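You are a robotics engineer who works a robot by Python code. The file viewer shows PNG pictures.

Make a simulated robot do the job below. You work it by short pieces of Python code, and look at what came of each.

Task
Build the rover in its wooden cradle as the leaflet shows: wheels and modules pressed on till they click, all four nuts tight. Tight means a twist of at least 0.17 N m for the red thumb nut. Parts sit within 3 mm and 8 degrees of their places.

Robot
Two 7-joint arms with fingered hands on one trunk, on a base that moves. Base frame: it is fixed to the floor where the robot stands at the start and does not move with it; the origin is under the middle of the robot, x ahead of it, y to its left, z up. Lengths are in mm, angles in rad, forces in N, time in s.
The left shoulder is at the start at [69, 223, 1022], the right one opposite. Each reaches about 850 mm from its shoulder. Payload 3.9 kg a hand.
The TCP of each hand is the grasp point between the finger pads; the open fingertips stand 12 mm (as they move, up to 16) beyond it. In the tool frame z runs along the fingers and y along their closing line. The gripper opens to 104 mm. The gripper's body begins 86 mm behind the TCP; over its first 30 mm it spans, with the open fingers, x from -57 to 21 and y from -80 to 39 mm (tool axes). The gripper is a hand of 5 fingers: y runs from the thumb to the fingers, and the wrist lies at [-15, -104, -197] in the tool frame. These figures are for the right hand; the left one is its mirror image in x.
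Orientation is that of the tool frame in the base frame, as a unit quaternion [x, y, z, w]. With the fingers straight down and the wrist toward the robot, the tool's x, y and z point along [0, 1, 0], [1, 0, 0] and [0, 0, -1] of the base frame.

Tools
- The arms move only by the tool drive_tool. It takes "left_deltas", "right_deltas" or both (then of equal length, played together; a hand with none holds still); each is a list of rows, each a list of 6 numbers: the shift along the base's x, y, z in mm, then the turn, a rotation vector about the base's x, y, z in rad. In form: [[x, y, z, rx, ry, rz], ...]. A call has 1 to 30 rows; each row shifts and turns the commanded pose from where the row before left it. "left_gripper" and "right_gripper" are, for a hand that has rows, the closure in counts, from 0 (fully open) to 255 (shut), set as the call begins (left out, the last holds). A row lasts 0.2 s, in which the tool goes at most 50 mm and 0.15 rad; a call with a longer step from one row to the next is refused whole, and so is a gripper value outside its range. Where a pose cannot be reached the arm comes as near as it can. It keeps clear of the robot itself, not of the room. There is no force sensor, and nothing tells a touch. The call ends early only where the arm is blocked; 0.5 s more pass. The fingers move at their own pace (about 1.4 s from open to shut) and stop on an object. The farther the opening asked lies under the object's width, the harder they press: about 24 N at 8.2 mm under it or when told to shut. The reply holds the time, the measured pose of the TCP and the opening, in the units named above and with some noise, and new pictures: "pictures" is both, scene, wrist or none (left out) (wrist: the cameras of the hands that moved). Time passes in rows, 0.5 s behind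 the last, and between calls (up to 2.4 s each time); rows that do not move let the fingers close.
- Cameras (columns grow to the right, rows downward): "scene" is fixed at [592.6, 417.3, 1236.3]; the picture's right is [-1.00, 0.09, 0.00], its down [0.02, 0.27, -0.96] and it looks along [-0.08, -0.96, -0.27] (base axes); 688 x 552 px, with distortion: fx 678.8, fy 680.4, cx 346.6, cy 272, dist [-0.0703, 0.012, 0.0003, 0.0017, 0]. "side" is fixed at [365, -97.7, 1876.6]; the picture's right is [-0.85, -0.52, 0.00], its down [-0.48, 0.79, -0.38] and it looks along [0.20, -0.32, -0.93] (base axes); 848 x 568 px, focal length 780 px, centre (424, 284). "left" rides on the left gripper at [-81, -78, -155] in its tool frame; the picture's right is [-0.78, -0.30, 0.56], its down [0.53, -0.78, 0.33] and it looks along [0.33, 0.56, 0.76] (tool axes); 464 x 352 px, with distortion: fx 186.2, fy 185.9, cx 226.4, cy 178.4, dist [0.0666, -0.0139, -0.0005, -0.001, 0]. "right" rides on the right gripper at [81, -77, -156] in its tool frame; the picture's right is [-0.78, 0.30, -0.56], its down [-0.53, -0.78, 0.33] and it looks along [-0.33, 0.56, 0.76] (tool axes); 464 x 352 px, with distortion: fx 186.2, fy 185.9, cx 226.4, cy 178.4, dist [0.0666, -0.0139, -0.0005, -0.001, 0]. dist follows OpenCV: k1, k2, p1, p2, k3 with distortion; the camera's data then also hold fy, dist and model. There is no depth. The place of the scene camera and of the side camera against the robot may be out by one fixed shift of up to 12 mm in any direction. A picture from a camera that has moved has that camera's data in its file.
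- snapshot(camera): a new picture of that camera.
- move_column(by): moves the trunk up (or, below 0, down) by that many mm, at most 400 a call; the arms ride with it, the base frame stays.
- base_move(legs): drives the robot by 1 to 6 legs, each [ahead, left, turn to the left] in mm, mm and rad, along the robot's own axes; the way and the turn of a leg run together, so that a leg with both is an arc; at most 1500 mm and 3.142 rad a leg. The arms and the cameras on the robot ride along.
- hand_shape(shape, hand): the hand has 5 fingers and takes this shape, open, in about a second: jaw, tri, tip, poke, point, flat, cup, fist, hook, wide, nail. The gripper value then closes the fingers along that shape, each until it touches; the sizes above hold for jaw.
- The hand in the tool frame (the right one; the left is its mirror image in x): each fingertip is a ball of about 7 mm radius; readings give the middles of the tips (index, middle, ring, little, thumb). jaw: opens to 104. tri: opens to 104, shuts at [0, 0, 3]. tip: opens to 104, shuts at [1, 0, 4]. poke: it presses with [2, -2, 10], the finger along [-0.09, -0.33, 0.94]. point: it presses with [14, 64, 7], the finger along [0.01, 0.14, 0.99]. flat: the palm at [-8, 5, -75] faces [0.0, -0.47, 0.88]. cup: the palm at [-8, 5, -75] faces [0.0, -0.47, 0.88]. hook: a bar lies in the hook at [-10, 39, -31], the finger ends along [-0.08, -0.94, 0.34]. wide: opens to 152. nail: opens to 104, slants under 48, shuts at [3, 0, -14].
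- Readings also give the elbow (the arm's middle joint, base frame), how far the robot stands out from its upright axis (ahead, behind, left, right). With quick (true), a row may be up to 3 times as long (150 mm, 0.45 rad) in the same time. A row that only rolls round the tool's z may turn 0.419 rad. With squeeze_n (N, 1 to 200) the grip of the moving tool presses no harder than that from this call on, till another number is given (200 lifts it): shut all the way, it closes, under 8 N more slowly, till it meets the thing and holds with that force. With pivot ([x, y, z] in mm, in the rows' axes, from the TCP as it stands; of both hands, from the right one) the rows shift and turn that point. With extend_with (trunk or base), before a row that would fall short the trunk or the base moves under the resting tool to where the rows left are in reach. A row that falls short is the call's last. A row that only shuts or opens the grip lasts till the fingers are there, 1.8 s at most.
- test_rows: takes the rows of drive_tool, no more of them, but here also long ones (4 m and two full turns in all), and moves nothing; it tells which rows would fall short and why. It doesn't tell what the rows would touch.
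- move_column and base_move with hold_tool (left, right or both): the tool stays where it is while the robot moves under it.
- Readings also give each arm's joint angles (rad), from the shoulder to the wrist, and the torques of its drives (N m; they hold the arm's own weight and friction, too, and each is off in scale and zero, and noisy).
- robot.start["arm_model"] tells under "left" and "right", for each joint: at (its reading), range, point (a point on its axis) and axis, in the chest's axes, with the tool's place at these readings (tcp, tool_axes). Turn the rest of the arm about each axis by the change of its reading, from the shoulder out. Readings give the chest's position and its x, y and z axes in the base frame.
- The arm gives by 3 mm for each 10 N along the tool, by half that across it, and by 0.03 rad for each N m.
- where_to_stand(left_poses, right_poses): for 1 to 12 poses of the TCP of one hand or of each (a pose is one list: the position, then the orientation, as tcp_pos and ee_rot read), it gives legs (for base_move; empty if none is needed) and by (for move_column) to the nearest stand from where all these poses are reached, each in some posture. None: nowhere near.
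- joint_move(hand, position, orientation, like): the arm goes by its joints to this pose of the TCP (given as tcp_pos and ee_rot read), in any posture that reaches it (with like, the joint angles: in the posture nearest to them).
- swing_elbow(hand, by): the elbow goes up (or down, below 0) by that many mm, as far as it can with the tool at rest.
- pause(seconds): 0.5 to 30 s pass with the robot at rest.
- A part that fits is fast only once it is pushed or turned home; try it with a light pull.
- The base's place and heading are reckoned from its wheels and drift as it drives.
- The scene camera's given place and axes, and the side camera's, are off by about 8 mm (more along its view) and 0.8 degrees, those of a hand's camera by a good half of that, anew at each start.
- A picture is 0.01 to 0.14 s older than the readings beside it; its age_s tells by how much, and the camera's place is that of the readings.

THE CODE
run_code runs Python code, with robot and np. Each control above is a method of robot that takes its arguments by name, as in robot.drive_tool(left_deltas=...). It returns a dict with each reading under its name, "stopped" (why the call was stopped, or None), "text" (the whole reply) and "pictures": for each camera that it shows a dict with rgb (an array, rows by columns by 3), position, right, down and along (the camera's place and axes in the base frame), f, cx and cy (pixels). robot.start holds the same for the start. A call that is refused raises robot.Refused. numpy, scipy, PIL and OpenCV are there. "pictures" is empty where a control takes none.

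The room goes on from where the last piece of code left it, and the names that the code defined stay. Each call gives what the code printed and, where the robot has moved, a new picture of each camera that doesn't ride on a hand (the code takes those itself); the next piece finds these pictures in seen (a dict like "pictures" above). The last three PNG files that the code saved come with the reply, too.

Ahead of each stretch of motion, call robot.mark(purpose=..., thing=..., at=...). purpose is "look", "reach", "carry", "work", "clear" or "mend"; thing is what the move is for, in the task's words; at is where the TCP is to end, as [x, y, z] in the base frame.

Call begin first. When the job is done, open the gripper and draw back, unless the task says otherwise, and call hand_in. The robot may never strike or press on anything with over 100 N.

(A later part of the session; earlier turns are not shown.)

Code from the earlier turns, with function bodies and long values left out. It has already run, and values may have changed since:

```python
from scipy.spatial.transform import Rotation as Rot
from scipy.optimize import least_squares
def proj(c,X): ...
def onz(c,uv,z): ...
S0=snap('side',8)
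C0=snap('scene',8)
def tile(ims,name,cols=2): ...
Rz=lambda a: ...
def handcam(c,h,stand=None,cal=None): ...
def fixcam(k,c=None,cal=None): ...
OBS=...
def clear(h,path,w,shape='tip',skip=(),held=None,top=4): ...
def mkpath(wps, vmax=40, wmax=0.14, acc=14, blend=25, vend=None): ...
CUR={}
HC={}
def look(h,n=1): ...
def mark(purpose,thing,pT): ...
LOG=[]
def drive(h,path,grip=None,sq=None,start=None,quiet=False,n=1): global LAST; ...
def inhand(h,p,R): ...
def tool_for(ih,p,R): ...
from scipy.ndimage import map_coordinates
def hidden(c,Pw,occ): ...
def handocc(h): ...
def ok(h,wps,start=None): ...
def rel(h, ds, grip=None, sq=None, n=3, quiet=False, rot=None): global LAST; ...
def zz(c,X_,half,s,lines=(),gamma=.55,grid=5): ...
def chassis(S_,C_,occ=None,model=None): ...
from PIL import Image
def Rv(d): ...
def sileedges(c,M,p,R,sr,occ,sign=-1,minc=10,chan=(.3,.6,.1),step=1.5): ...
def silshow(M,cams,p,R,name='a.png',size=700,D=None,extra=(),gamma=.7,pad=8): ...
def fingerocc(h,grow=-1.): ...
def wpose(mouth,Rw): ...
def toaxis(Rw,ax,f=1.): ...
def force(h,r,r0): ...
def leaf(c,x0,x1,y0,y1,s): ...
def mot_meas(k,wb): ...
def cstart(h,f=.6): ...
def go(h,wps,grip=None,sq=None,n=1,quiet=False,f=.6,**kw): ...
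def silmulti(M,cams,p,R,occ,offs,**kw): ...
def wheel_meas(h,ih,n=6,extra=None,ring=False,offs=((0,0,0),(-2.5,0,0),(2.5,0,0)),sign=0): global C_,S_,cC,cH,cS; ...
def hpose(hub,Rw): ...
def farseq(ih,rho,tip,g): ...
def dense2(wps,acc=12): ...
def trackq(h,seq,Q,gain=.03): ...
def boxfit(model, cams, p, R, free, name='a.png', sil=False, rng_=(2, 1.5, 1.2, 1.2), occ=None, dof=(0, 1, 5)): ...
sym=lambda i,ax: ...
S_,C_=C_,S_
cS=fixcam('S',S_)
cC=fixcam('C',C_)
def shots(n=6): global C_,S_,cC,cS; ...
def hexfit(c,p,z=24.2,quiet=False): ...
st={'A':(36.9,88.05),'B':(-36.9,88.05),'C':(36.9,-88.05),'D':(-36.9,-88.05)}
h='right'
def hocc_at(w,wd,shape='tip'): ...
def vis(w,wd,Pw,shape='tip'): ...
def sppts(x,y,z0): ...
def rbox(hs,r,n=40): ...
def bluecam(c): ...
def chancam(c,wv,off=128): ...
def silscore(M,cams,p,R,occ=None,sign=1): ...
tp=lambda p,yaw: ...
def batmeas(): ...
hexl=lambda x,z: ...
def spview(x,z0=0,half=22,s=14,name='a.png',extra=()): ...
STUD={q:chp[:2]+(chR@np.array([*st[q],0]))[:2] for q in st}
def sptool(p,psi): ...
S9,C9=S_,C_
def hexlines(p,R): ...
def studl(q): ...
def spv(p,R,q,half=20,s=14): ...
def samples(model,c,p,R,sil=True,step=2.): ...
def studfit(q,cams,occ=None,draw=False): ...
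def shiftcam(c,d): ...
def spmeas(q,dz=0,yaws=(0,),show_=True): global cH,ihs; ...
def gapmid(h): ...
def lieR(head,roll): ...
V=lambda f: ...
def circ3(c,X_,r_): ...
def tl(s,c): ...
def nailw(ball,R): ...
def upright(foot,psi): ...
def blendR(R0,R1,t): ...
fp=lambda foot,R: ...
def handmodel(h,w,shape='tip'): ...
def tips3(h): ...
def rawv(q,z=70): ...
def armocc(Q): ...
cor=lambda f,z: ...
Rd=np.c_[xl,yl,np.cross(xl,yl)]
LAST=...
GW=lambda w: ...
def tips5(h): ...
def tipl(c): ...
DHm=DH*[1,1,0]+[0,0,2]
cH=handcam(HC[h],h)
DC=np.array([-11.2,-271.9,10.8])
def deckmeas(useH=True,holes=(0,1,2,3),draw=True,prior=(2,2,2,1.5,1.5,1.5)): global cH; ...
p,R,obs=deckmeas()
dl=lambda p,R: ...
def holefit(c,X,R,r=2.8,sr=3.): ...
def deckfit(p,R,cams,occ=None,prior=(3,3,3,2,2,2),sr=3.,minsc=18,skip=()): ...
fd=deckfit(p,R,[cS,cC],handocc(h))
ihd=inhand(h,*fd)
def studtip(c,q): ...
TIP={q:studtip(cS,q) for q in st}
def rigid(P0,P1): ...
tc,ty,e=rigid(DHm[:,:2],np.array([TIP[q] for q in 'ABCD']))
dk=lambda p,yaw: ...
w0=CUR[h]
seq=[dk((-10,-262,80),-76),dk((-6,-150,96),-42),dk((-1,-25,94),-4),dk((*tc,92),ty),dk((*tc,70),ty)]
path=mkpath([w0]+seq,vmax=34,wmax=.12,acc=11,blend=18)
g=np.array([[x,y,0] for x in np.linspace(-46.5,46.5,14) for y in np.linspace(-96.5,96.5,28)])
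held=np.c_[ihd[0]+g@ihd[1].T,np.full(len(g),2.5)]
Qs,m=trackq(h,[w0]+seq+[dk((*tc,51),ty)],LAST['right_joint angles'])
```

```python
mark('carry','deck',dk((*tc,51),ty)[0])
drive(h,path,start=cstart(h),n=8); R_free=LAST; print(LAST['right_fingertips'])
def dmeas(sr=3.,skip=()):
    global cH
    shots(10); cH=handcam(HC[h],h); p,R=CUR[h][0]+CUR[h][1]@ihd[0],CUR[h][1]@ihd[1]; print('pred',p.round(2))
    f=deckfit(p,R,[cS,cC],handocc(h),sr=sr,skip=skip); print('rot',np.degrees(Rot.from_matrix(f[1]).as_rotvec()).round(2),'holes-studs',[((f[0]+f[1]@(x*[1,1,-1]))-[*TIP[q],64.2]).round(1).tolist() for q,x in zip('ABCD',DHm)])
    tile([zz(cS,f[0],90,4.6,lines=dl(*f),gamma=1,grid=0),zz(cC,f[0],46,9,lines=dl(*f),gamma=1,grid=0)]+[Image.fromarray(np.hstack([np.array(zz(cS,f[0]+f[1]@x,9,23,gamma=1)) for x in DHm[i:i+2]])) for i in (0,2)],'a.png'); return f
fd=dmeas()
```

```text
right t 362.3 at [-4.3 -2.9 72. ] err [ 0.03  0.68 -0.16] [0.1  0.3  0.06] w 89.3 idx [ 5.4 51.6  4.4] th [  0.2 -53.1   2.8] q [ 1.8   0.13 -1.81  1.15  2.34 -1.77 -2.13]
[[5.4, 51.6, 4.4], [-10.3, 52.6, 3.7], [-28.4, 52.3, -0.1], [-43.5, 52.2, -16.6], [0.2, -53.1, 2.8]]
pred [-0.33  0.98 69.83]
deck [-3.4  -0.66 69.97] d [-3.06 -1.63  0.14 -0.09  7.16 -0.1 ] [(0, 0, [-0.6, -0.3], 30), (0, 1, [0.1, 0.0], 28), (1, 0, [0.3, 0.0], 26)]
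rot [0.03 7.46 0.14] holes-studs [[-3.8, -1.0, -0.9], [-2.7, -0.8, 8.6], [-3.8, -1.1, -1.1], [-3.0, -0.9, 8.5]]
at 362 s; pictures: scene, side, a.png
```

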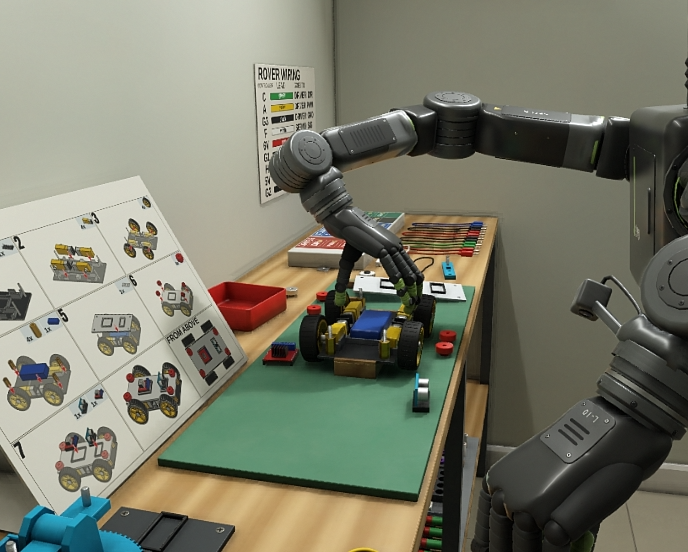

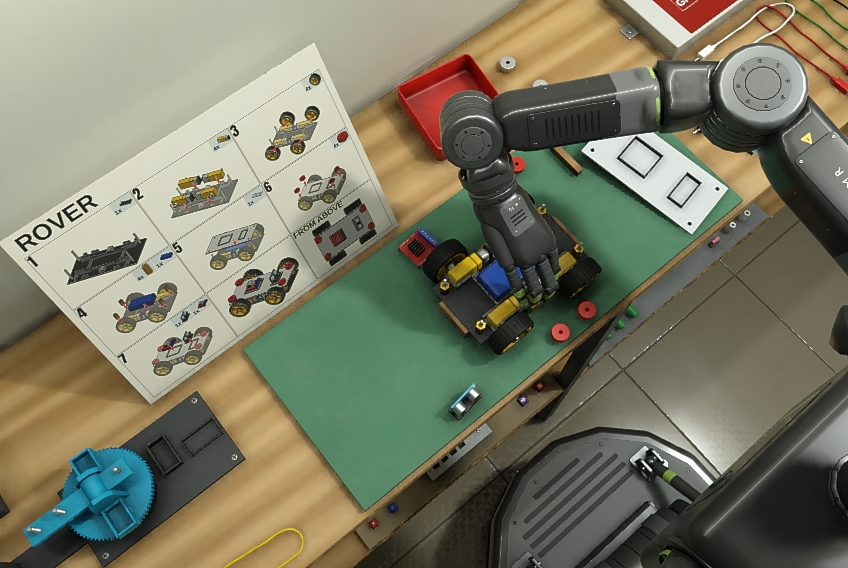

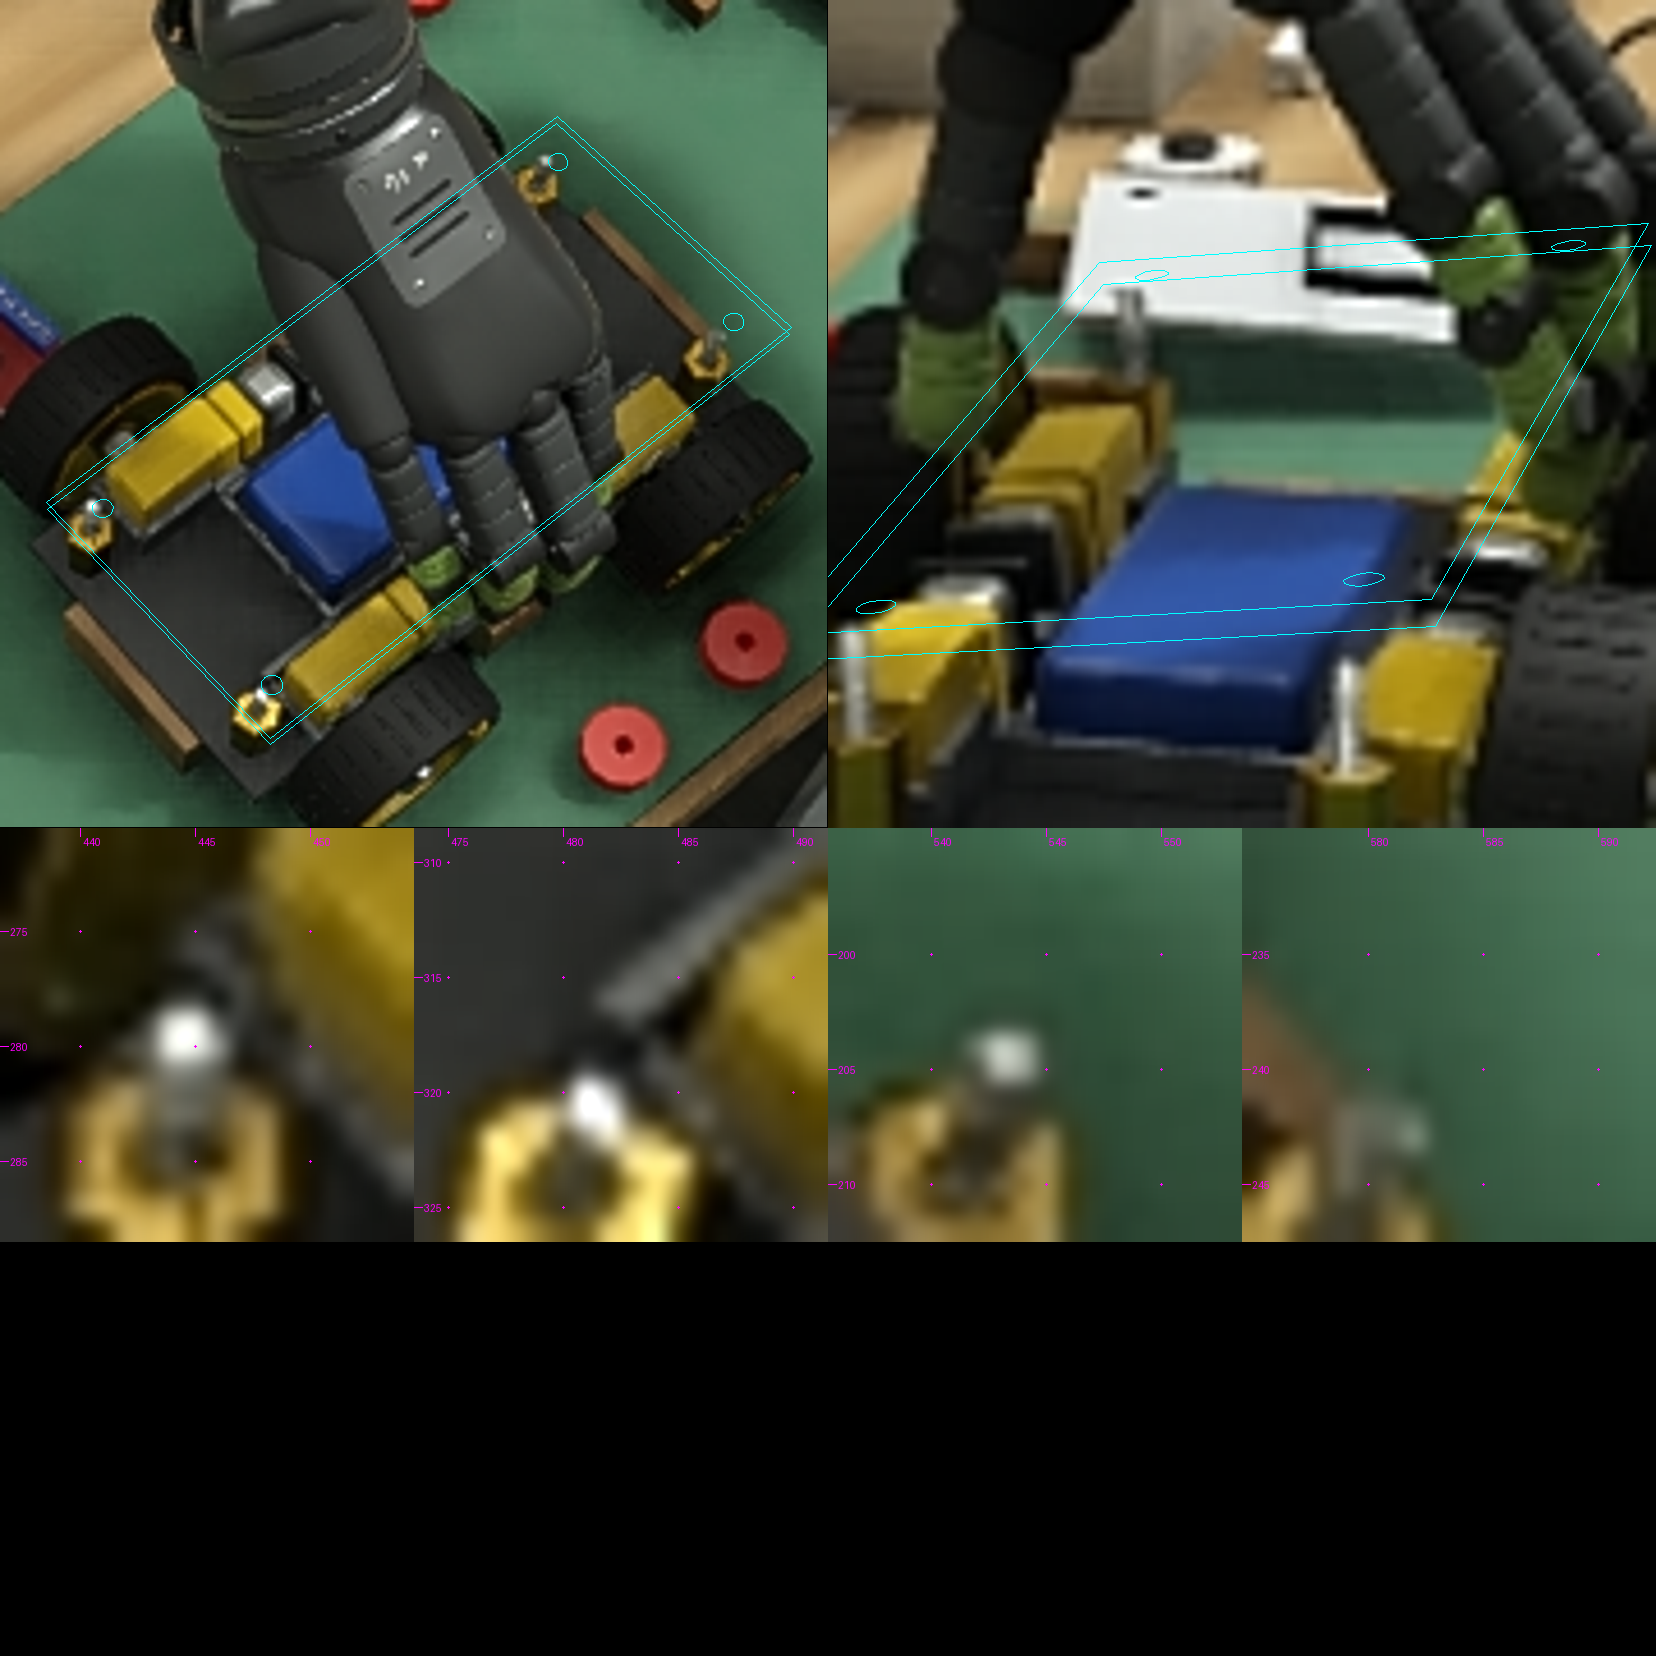

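```python
shots(16); look(h,10); cH=handcam(HC[h],h); T5=tips5(h); print(T5)
fd=deckfit(np.array([-11.2,-272,10.8]),Rz(np.radians(2))@Rd,[cS,cC],handocc(h),sr=5,prior=(6,6,1,1,1,4),skip=((1,1),(1,2),(1,3)))
tile([zz(cC,T5[4]+[0,0,15],26,15,lines=tipl(cC),gamma=.45),zz(cC,T5[1]+[8,0,15],26,15,lines=tipl(cC),gamma=.45),zz(cS,fd[0],85,4.6,lines=dl(*fd),gamma=1,grid=0),zz(cC,fd[0],62,6.3,lines=dl(*fd),gamma=1,grid=0)],'a.png')
```

```text
[[-55.79  -8.41  66.96]
 [-56.88   7.27  67.96]
 [-56.71  25.29  72.12]
 [-56.87  40.06  88.92]
 [ 48.86  -2.75  69.84]]
deck [  -7.23 -277.13   11.73] d [ 3.97 -5.13  0.93 -0.33 -0.7  -0.5 ] [(0, 1, [0.0, 0.0], 218), (0, 2, [-0.1, -0.0], 203), (0, 3, [-0.0, -0.1], 209), (1, 0, [0.1, 0.0], 165)]
at 362 s; pictures: a.png
```

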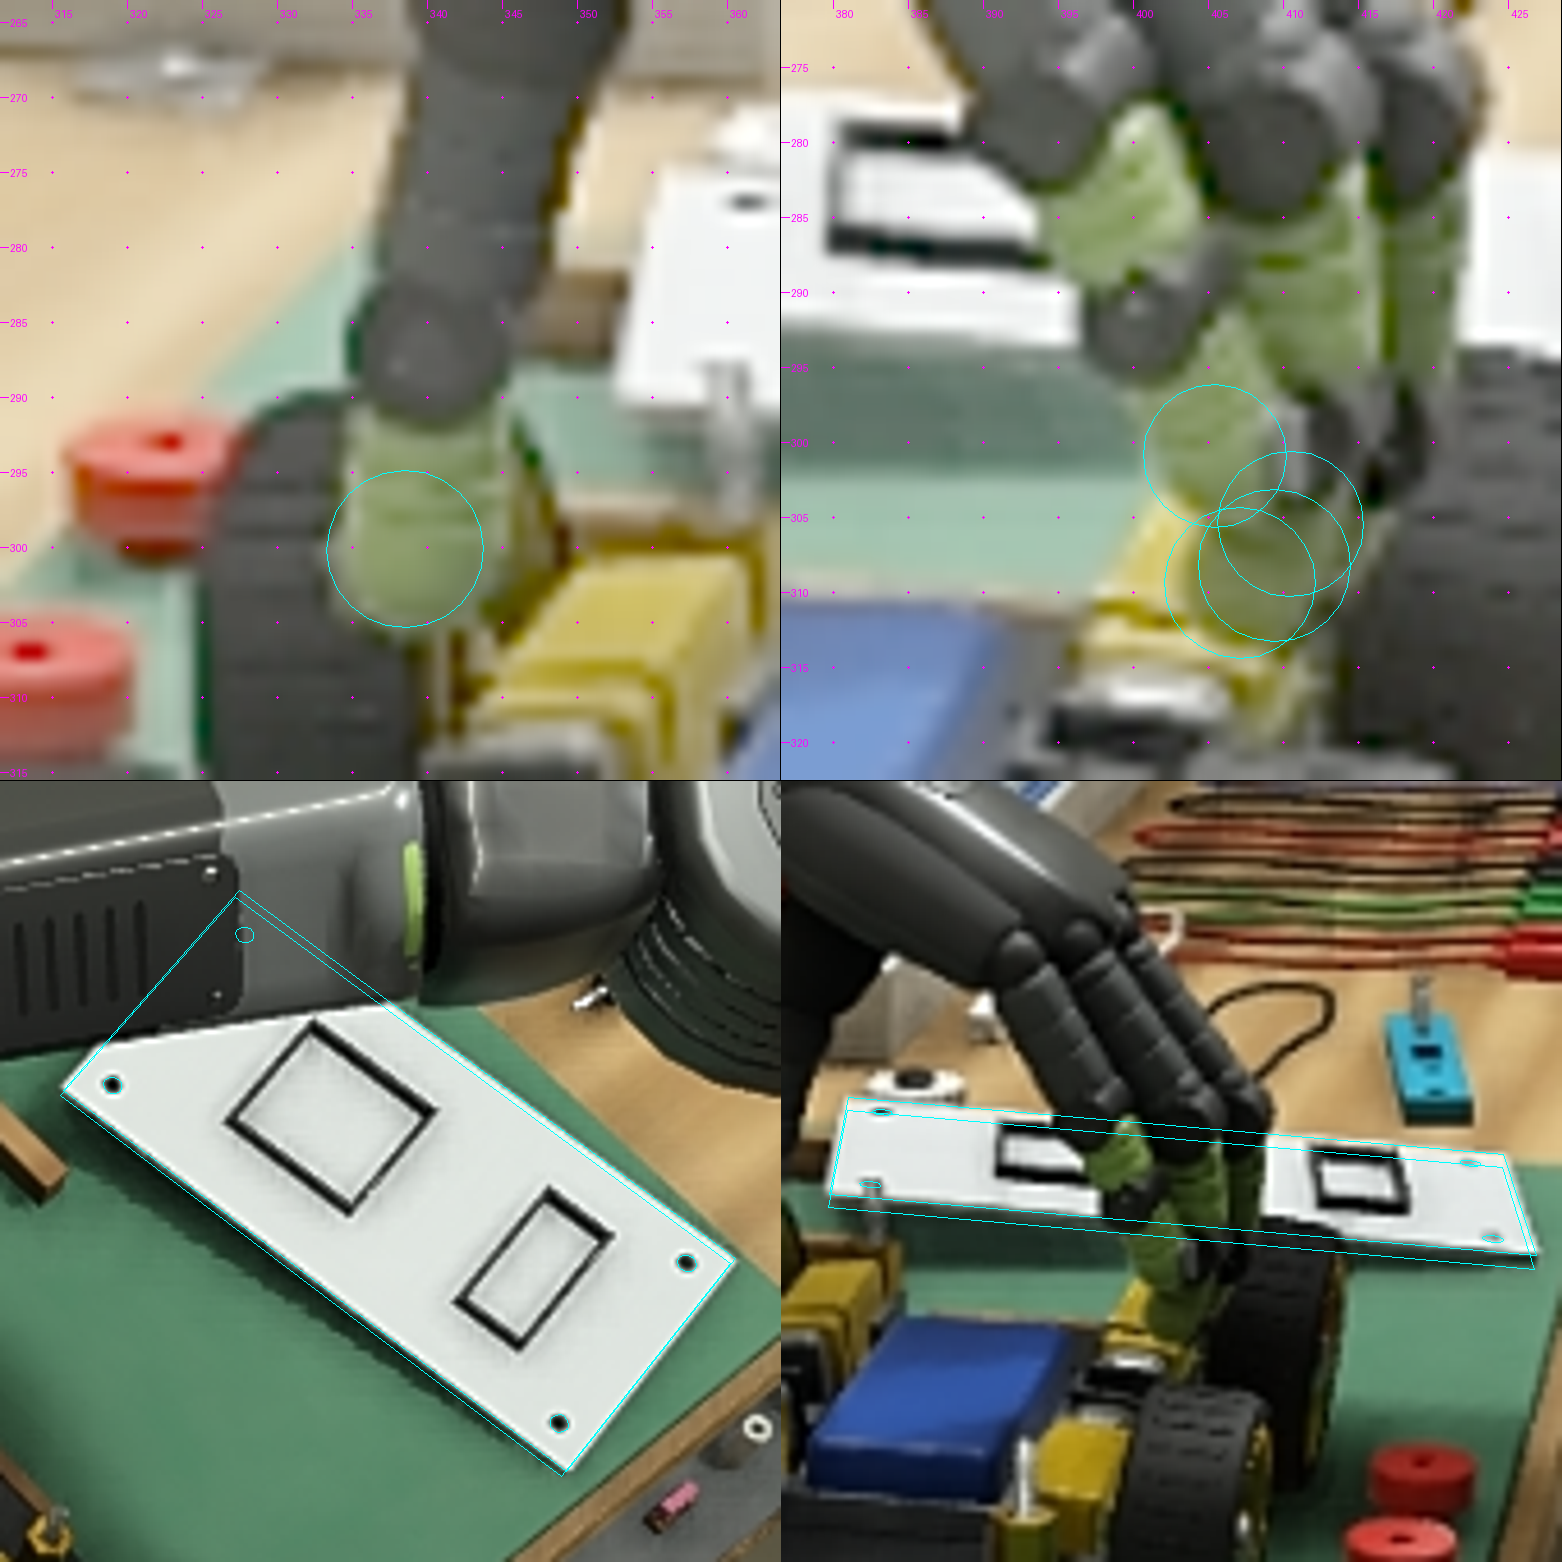

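```python
import inspect
shots(10)
fd=deckfit(*fd,[cS,cC])
print(np.degrees(Rot.from_matrix(fd[1]).as_rotvec()))
Image.fromarray(S_['rgb'].astype(np.uint8) if isinstance(S_,dict) else S_).save('s.png')
tile([zz(cS,fd[0],130,3.2,lines=dl(*fd),gamma=1,grid=0),zz(cC,fd[0],70,6,lines=dl(*fd),gamma=1,grid=0)],'a.png')
Image.fromarray(C_['rgb'].astype(np.uint8) if isinstance(C_,dict) else C_).save('c.png')
print(DHm, CUR[h], LAST[h+'_fingertips'])
print(list(OBS.keys()))
```

```text
deck [  -7.25 -276.91   12.06] d [-0.02  0.22  0.33  0.26  0.08  0.07] [(0, 1, [-0.0, 0.1], 218), (0, 2, [-0.1, -0.0], 204), (0, 3, [0.0, -0.2], 209), (1, 0, [0.1, 0.0], 165), (1, 1, [-0.5, -0.1], 88), (1, 2, [0.3, -0.0], 62), (1, 3, [0.1, 0.1], 74)]
[  4.    -3.57 -78.98]
[[ 36.9   88.05   2.  ]
 [-36.9   88.05   2.  ]
 [ 36.9  -88.05   2.  ]
 [-36.9  -88.05   2.  ]] (array([-4.27, -2.86, 72.04]), array([[ 0.  , -1.  ,  0.01],
       [-1.  , -0.  ,  0.02],
       [-0.02, -0.01, -1.  ]])) [[5.4, 51.6, 4.4], [-10.3, 52.6, 3.7], [-28.4, 52.3, -0.1], [-43.5, 52.2, -16.6], [0.2, -53.1, 2.8]]
['table', 'mat', 'wall', 'leaflet', 'chassis', 'cradleA', 'cradleB', 'tray', 'kitplate', 'turret', 'kitarm', 'box', 'bat', 'drv', 'son', 'deck', 'bar1', 'bar2', 'studA', 'hwA', 'studB', 'hwB', 'studC', 'hwC', 'studD', 'hwD', 'n1', 'sp1', 'n2', 'sp2', 'n3', 'sp3', 'n4', 'sp4', 'Mfl', 'Mfls', 'deckf', 'Mnr', 'Mnrs', 'Mnl', 'Mnls', 'Mfr', 'Mfrs', 'Wnr', 'Wnl', 'Wfr', 'drvt', 'drvh', 'Wfl', 'sonb']
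at 362 s; pictures: s.png, a.png, c.png
```

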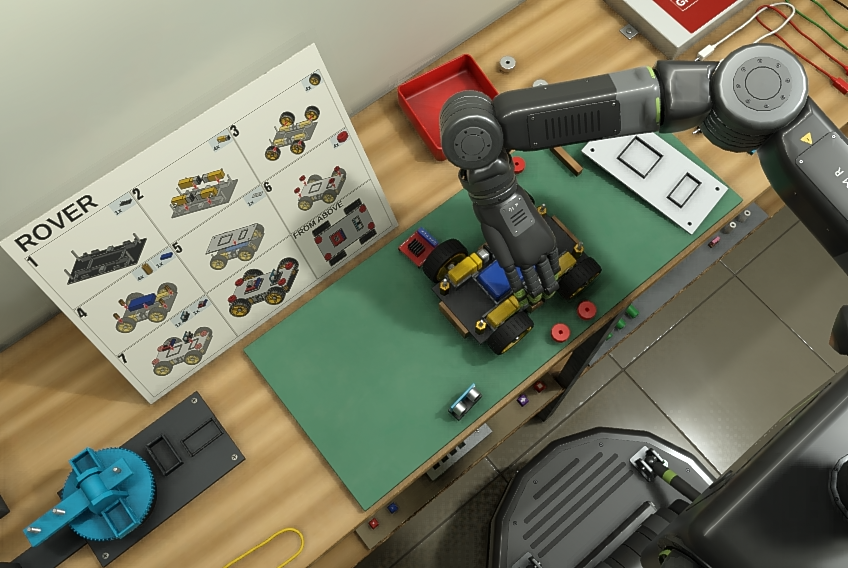

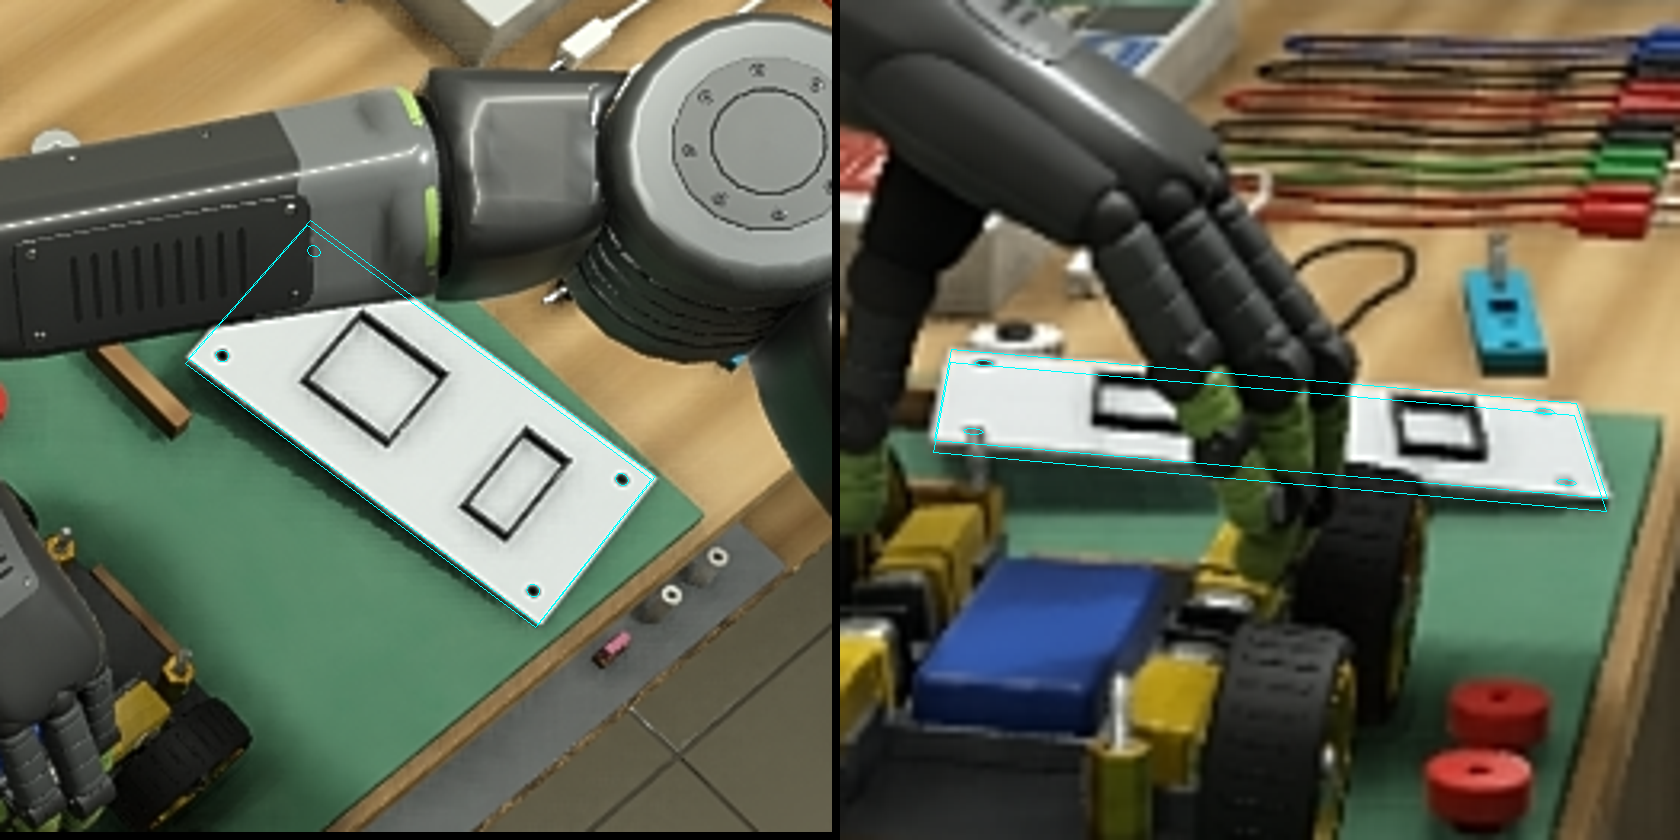

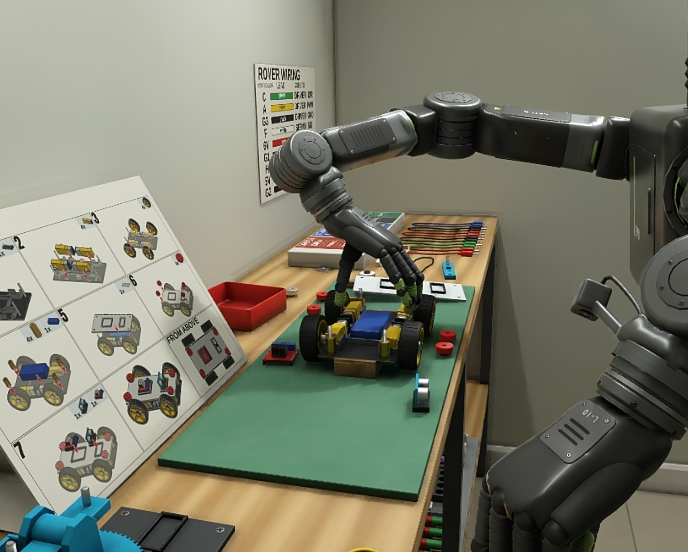

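```python
shots(16)
T5=tips5(h); print(T5.round(1))
circ=lambda p,r=7:np.array([p+r*np.array([np.cos(a),0,np.sin(a)]) for a in np.linspace(0,2*np.pi,30)])
tile([zz(cC,T5[4]+[0,0,20],36,11,lines=[circ(T5[4])],gamma=.5,grid=0),zz(cC,T5[0]+[0,0,20],36,11,lines=[circ(T5[0])],gamma=.5,grid=0)],'a.png')
c0=fixcam('S',S0); c1=fixcam('C',C0)
tile([zz(c0,np.array([20,-240,10.]),130,3.2,gamma=1,grid=0),zz(c1,np.array([20,-240,10.]),70,6,gamma=1,grid=0)],'b.png')
```

```text
[[-55.8  -8.4  67. ]
 [-56.9   7.3  68. ]
 [-56.7  25.3  72.1]
 [-56.9  40.1  88.9]
 [ 48.9  -2.7  69.8]]
at 362 s; pictures: a.png, b.png
```

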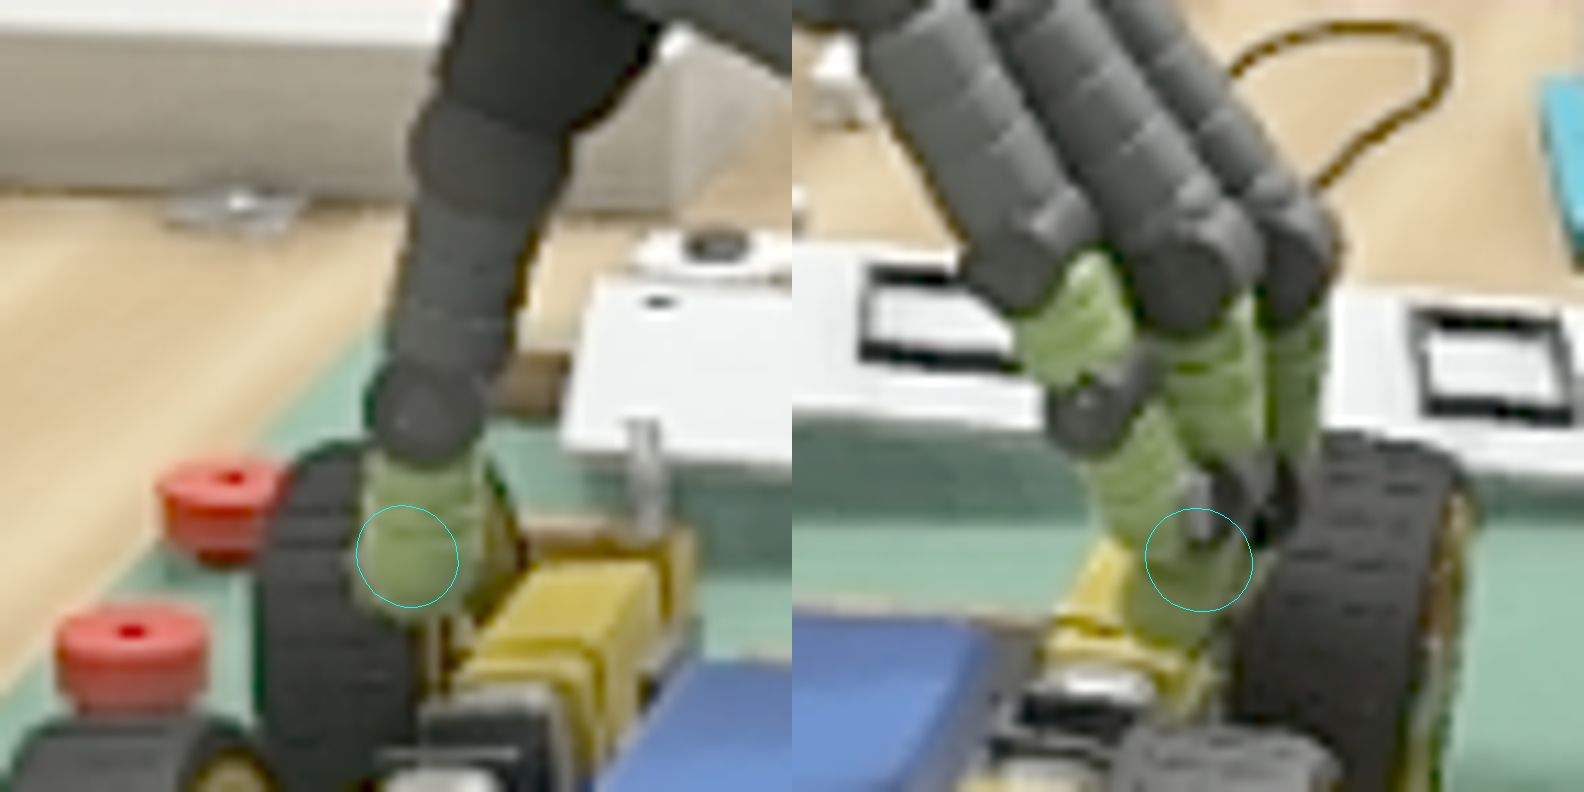

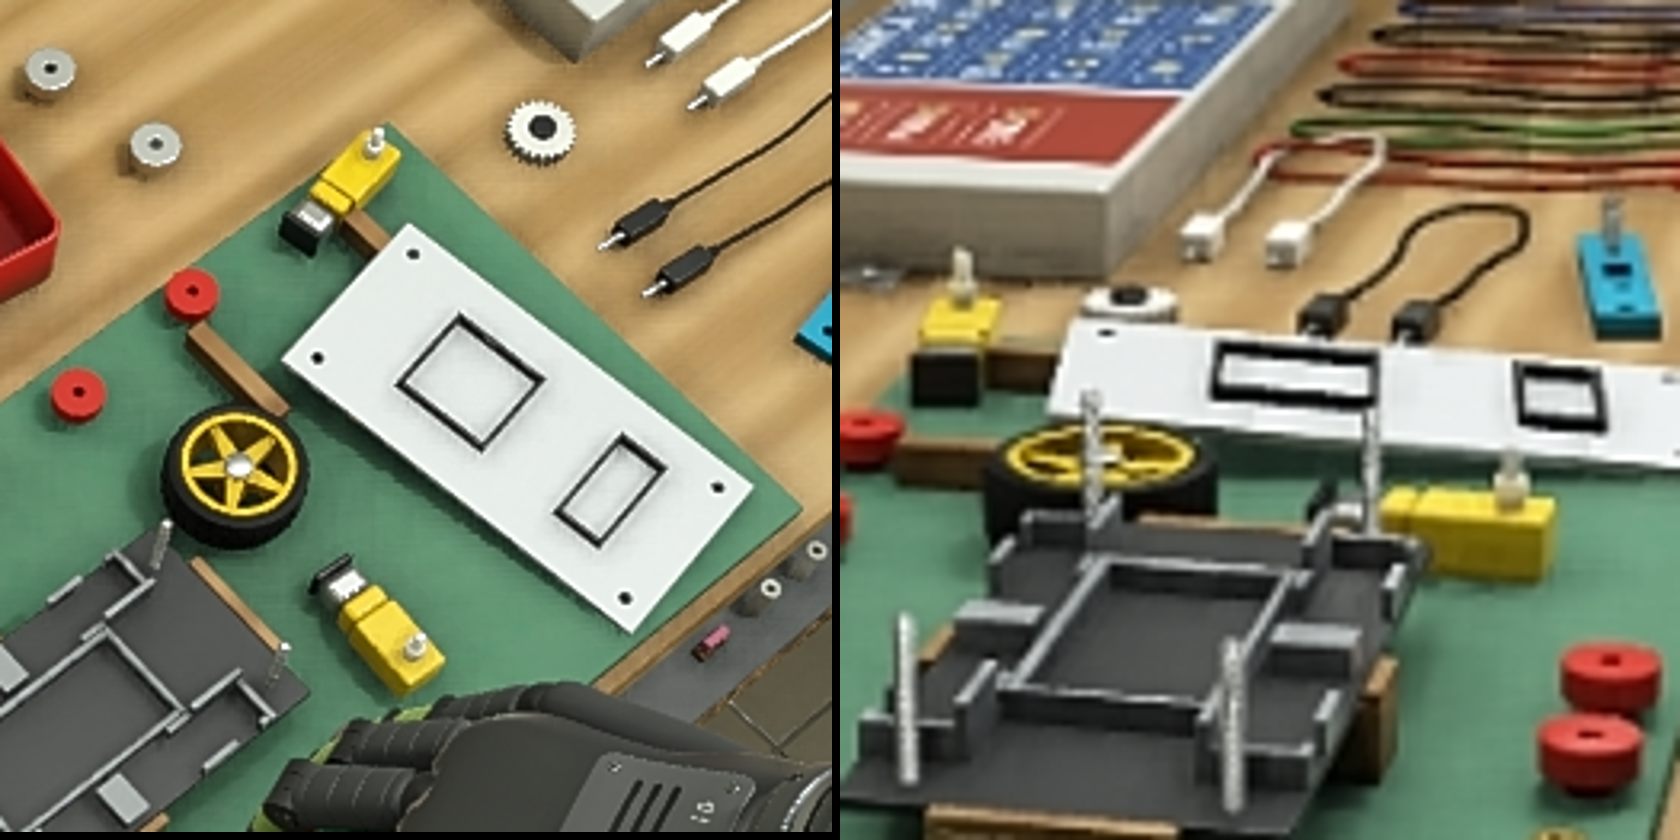

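```python
for e in LOG[-7:]:
    r=e[3]; print(r['time'] if 'time' in r else [k for k in r.keys()][:6], e[1][0].round(1), e[2][0].round(1), r.get('right_opening',None), np.array(r['right_fingertips'])[[0,1,2,4]].tolist())
print(list(LAST.keys()))
```

```text
['stopped', 'text', 'time_s', 'left_tcp_pos', 'left_ee_rot', 'left_width'] [-39.8 -85.3  78.1] [-39.7 -86.7  77.9] None [[7.8, 4.4, 3.1], [-8.6, 9.9, 4.3], [-25.2, -6.1, -62.2], [-0.2, -11.1, 3.1]]
['stopped', 'text', 'time_s', 'left_tcp_pos', 'left_ee_rot', 'left_width'] [-39.5 -84.9  61.1] [-39.  -85.4  60.9] None [[7.8, 4.4, 3.1], [-8.6, 9.9, 4.3], [-25.2, -6.1, -62.2], [-0.2, -11.1, 3.1]]
['stopped', 'text', 'time_s', 'left_tcp_pos', 'left_ee_rot', 'left_width'] [ -16.3 -271.8   47.9] [ -16.  -272.9   48.2] None [[8.3, 17.9, 4.2], [-9.3, 17.6, 4.1], [-24.6, -7.3, -55.5], [0.4, -19.1, 2.7]]
['stopped', 'text', 'time_s', 'left_tcp_pos', 'left_ee_rot', 'left_width'] [ -16.3 -271.8   25.9] [ -17.2 -273.4   25.7] None [[5.5, 63.1, -0.2], [-10.8, 63.9, 0.5], [-28.3, 65.5, -3.3], [-0.5, -66.5, -2.1]]
['stopped', 'text', 'time_s', 'left_tcp_pos', 'left_ee_rot', 'left_width'] [ -16.3 -270.5   11.5] [ -16.9 -271.3   11.3] None [[5.5, 63.1, -0.2], [-10.8, 63.9, 0.5], [-28.3, 65.5, -3.3], [0.3, -64.8, -1.1]]
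['stopped', 'text', 'time_s', 'left_tcp_pos', 'left_ee_rot', 'left_width'] [ -16.3 -270.5   36.5] [ -16.3 -270.3   36.4] None [[5.4, 51.6, 4.4], [-10.3, 52.6, 3.7], [-28.4, 52.3, -0.1], [-0.2, -58.4, 2.1]]
['stopped', 'text', 'time_s', 'left_tcp_pos', 'left_ee_rot', 'left_width'] [-4.3 -3.5 72.2] [-4.3 -2.9 72. ] None [[5.4, 51.6, 4.4], [-10.3, 52.6, 3.7], [-28.4, 52.3, -0.1], [0.2, -53.1, 2.8]]
['stopped', 'text', 'time_s', 'left_tcp_pos', 'left_ee_rot', 'left_width', 'left_shape', 'left_fingertips', 'left_joint angles', 'left_joint torques', 'left_elbow', 'right_tcp_pos', 'right_ee_rot', 'right_width', 'right_shape', 'right_fingertips', 'right_joint angles', 'right_joint torques', 'right_elbow', "right joints allow a turn about the tool's z of", 'trunk travel left (down, up)', 'robot x, y, heading', 'stands out', 'chest position', 'chest axes', 'pictures']
at 362 s; pictures: none, as the robot has not moved
```

```python
for e in LOG[-7:]:
    r=e[3]; print(r['time_s'], e[1][0].round(1), r['right_width'], r['right_shape'])
print(LAST['text'][:1800])
# edges of the deck in the side cam: profiles across the long edges at the top plane
p,R=fd
im=cS['rgb'].astype(float)
def prof(c,pts): 
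    uv=proj(c,pts); return np.array([map_coordinates(c['rgb'].astype(float)[...,k],[uv[:,1],uv[:,0]],order=3) for k in range(3)]).T
for side in (-1,1):
    xs=np.arange(43,55.1,.75)
    P=np.mean([prof(cS,p+np.c_[side*xs,np.full(len(xs),y),np.full(len(xs),2)]@R.T) for y in np.arange(-80,20,2.)],0)
    print(side,[(float(x),int(v)) for x,v in zip(xs,P[:,0])])
ys=np.arange(93,105,.75)
for side in (-1,1):
    P=np.mean([prof(cS,p+np.c_[np.full(len(ys),x),side*ys,np.full(len(ys),2)]@R.T) for x in np.arange(-45,-15,1.)],0)
    print('end',side,[(float(x),int(v)) for x,v in zip(ys,P[:,0])])
zs=np.arange(6,-16,-1.)
for yy in (-90,-60,-40,30,50):
    P=np.mean([prof(cC,p+np.c_[np.full(len(zs),-48.5),np.full(len(zs),y),zs]@R.T) for y in np.arange(yy-6,yy+6,1.)],0)
    print(yy,[(float(x),int(v[0]),int(v[1])) for x,v in zip(zs,P)])
tile([zz(cC,p+R@[-49,-90,0],16,25,gamma=.7,grid=0),zz(cS,p+R@[-49,-90,0],16,25,gamma=.7,grid=0)],'a.png')
```

```text
347.2 [-39.8 -85.3  78.1] 5.2 tri
348.5 [-39.5 -84.9  61.1] 5.3 tri
351.9 [ -16.3 -271.8   47.9] 22.3 tri
354.2 [ -16.3 -271.8   25.9] 114.7 wide
355.3 [ -16.3 -270.5   11.5] 113.4 wide
357.8 [ -16.3 -270.5   36.5] 92.4 wide
362.3 [-4.3 -3.5 72.2] 89.3 wide
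time_s: 362.3
left_tcp_pos: [427.2, 35.0, 898.0]
left_ee_rot: [0.638, 0.77, 0.0, 0.0]
left_width: 29.3
left_shape: tip
left_fingertips: [[0.0, 21.1, 3.9], [7.6, -4.1, -46.6], [25.1, -6.7, -56.0], [37.4, -8.2, -61.4], [-0.1, -22.7, 2.6]]
left_joint angles: [0.808, 2.379, -1.356, 2.47, -2.393, 0.489, -1.768]
left_joint torques: [-1.55, 8.44, 5.78, -1.1, -0.42, -0.1, -0.16]
left_elbow: [106.6, 113.9, 1293.2]
right_tcp_pos: [471.2, -514.2, 930.4]
right_ee_rot: [-0.579, 0.815, 0.001, 0.011]
right_width: 89.3
right_shape: wide
right_fingertips: [[5.4, 51.6, 4.4], [-10.3, 52.6, 3.7], [-28.4, 52.3, -0.1], [-43.5, 52.2, -16.6], [0.2, -53.1, 2.8]]
right_joint angles: [1.801, 0.126, -1.808, 1.15, 2.339, -1.768, -2.133]
right_joint torques: [15.94, 1.56, 5.32, -0.74, 0.38, -0.32, -0.04]
right_elbow: [321.5, -710.3, 1163.5]
right joints allow a turn about the tool's z of: [2.094, -1.047]
trunk travel left (down, up): [-239.0, 153.0]
robot x, y, heading: [65.0, -359.4, -0.333]
stands out: [602.0, 398.0, 559.0, 317.0]
chest position: [56.9, -358.4, 1124.8]
chest axes: [[0.9429, -0.3227, -0.0827], [0.3237, 0.9462, -0.0019], [0.0788, -0.025, 0.9966]]
-1 [(43.0, 222), (43.75, 222), (44.5, 222), (45.25, 222), (46.0, 224), (46.75, 233), (47.5, 245), (48.25, 228), (49.0, 162), (49.75, 85), (50.5, 39), (51.25, 24), (52.0, 22), (52.75, 22), (53.5, 24), (54.25, 27), (55.0, 31)]
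1 [(43.0, 223), (43.75, 223), (44.5, 224), (45.25, 224), (46.0, 225), (46.75, 231), (47.5, 237), (48.25, 218), (49.0, 165), (49.75, 108), (50.5, 81), (51.25, 80), (52.0, 85), (52.75, 88), (53.5, 89), (54.25, 90), (55.0, 94)]
end -1 [(93.0, 222), (93.75, 221), (94.5, 221), (95.25, 221), (96.0, 221), (96.75, 221), (97.5, 222), (98.25, 231), (99.0, 235), (99.75, 195), (100.5, 118), (101.25, 72), (102.0, 70), (102.75, 76), (103.5, 78), (104.25, 80)]
end 1 [(93.0, 201), (93.75, 191), (94.5, 184), (95.25, 178), (96.0, 173), (96.75, 166), (97.5, 161), (98.25, 162), (99.0, 160), (99.75, 128), (100.5, 75), (101.25, 40), (102.0, 34), (102.75, 38), (103.5, 40), (104.25, 40)]
-90 [(6.0, 199, 204), (5.0, 205, 210), (4.0, 231, 236), (3.0, 232, 238), (2.0, 171, 178), (1.0, 78, 88), (0.0, 27, 39), (-1.0, 31, 48), (-2.0, 52, 75), (-3.0, 70, 98), (-4.0, 82, 116), (-5.0, 91, 129), (-6.0, 97, 138), (-7.0, 98, 141), (-8.0, 97, 141), (-9.0, 97, 142), (-10.0, 100, 146), (-11.0, 102, 149), (-12.0, 102, 149), (-13.0, 101, 148), (-14.0, 100, 148), (-15.0, 101, 149)]
-60 [(6.0, 214, 218), (5.0, 220, 225), (4.0, 233, 238), (3.0, 213, 220), (2.0, 148, 155), (1.0, 83, 92), (0.0, 53, 63), (-1.0, 39, 51), (-2.0, 28, 41), (-3.0, 22, 36), (-4.0, 22, 39), (-5.0, 27, 48), (-6.0, 40, 64), (-7.0, 62, 91), (-8.0, 83, 117), (-9.0, 91, 130), (-10.0, 92, 134), (-11.0, 95, 138), (-12.0, 98, 143), (-13.0, 100, 147), (-14.0, 101, 148), (-15.0, 100, 148)]
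-40 [(6.0, 201, 205), (5.0, 141, 144), (4.0, 84, 88), (3.0, 56, 58), (2.0, 43, 45), (1.0, 33, 35), (0.0, 28, 30), (-1.0, 26, 28), (-2.0, 25, 25), (-3.0, 28, 28), (-4.0, 36, 35), (-5.0, 40, 39), (-6.0, 40, 38), (-7.0, 41, 39), (-8.0, 42, 40), (-9.0, 40, 38), (-10.0, 37, 35), (-11.0, 35, 34), (-12.0, 33, 32), (-13.0, 32, 30), (-14.0, 31, 30), (-15.0, 31, 29)]
30 [(6.0, 214, 219), (5.0, 218, 223), (4.0, 230, 235), (3.0, 220, 226), (2.0, 163, 171), (1.0, 89, 98), (0.0, 52, 64), (-1.0, 51, 65), (-2.0, 47, 62), (-3.0, 37, 54), (-4.0, 34, 51), (-5.0, 33, 50), (-6.0, 32, 49), (-7.0, 31, 48), (-8.0, 32, 49), (-9.0, 33, 50), (-10.0, 33, 52), (-11.0, 32, 52), (-12.0, 31, 52), (-13.0, 32, 56), (-14.0, 43, 71), (-15.0, 64, 97)]
50 [(6.0, 215, 220), (5.0, 223, 228), (4.0, 229, 234), (3.0, 205, 212), (2.0, 149, 156), (1.0, 87, 96), (0.0, 54, 65), (-1.0, 45, 57), (-2.0, 37, 51), (-3.0, 29, 44), (-4.0, 28, 43), (-5.0, 30, 46), (-6.0, 30, 45), (-7.0, 29, 44), (-8.0, 28, 44), (-9.0, 29, 44), (-10.0, 30, 45), (-11.0, 30, 45), (-12.0, 29, 45), (-13.0, 28, 45), (-14.0, 29, 48), (-15.0, 35, 58)]
at 362 s; pictures: a.png
```

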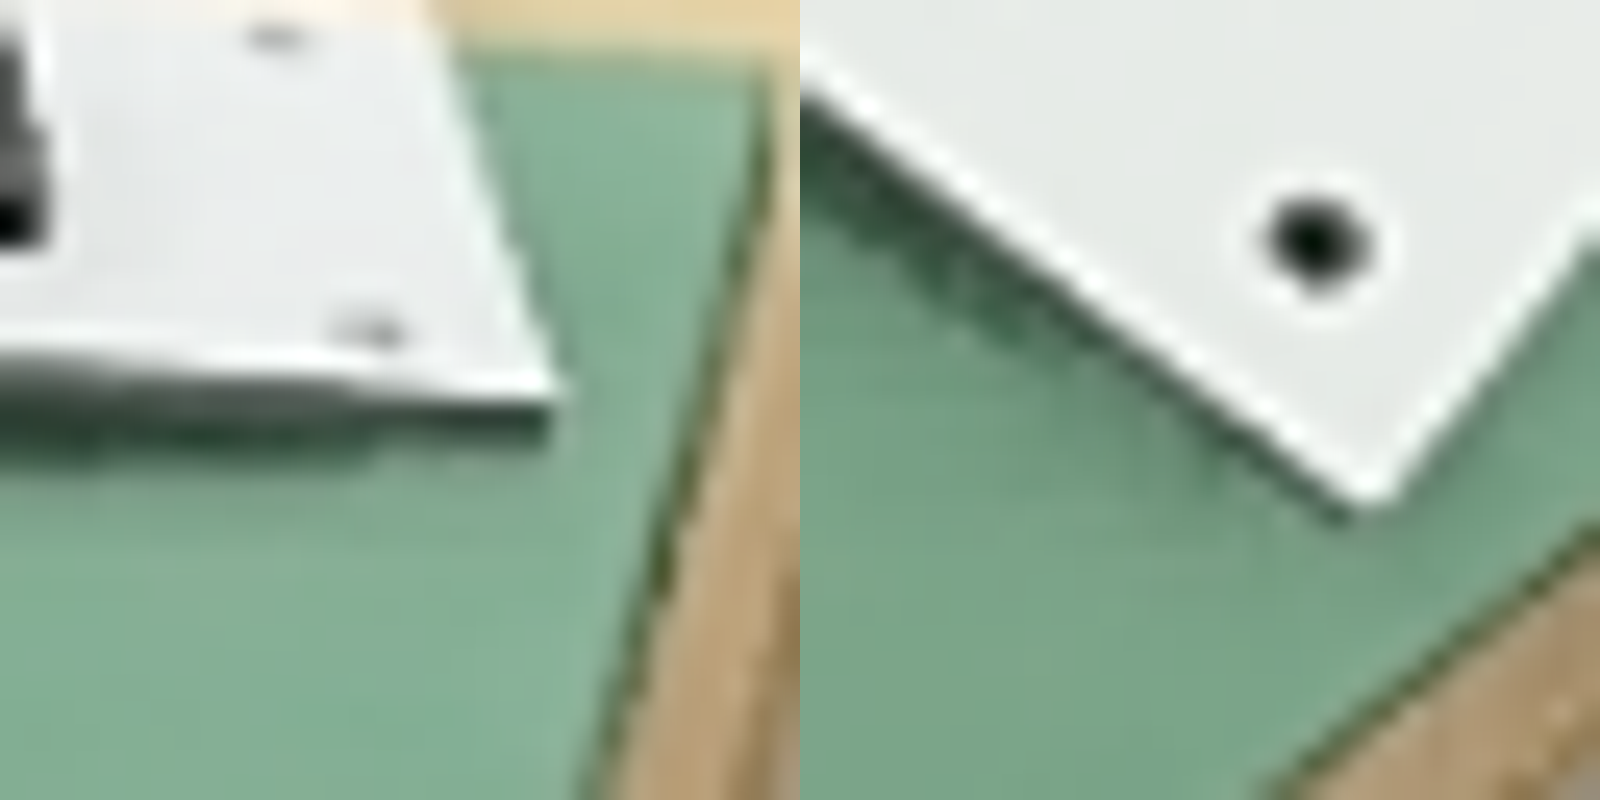

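```python
look(h,8); cH=handcam(HC[h],h); P_,R_=CUR[h]; ft=np.array(LAST[h+'_fingertips'])
def tl(pts): return P_+np.array(pts,float)@R_.T
L=[tl([ft[i],ft[i]+[0,0,-25]]) for i in (0,1,2,4)]+[np.array(circ3(cH,tl([ft[i]])[0],7.3)) for i in (0,1,2,4)]
tile([zz(cH,tl([ft[0]+[0,0,-15]])[0],40,10,lines=L,gamma=.55,grid=0),zz(cH,tl([ft[4]+[0,0,-15]])[0],40,10,lines=L,gamma=.55,grid=0)],'a.png')
X=np.array([-123,-349,0.]); cr=[np.array([X+[12,0,0],X,X+[0,25,0]])]
tile([zz(cS,X,16,25,lines=cr,gamma=1,grid=5),zz(cC,X,16,25,lines=cr,gamma=1,grid=5)],'b.png')
c9=fixcam('C',C9); s9=fixcam('S',S9)
tile([zz(s9,fd[0],130,3.2,gamma=1,grid=0),zz(c9,fd[0]+[0,0,20],70,6,gamma=.7,grid=0)],'c.png')
```

```text
at 362 s; pictures: a.png, b.png, c.png
```

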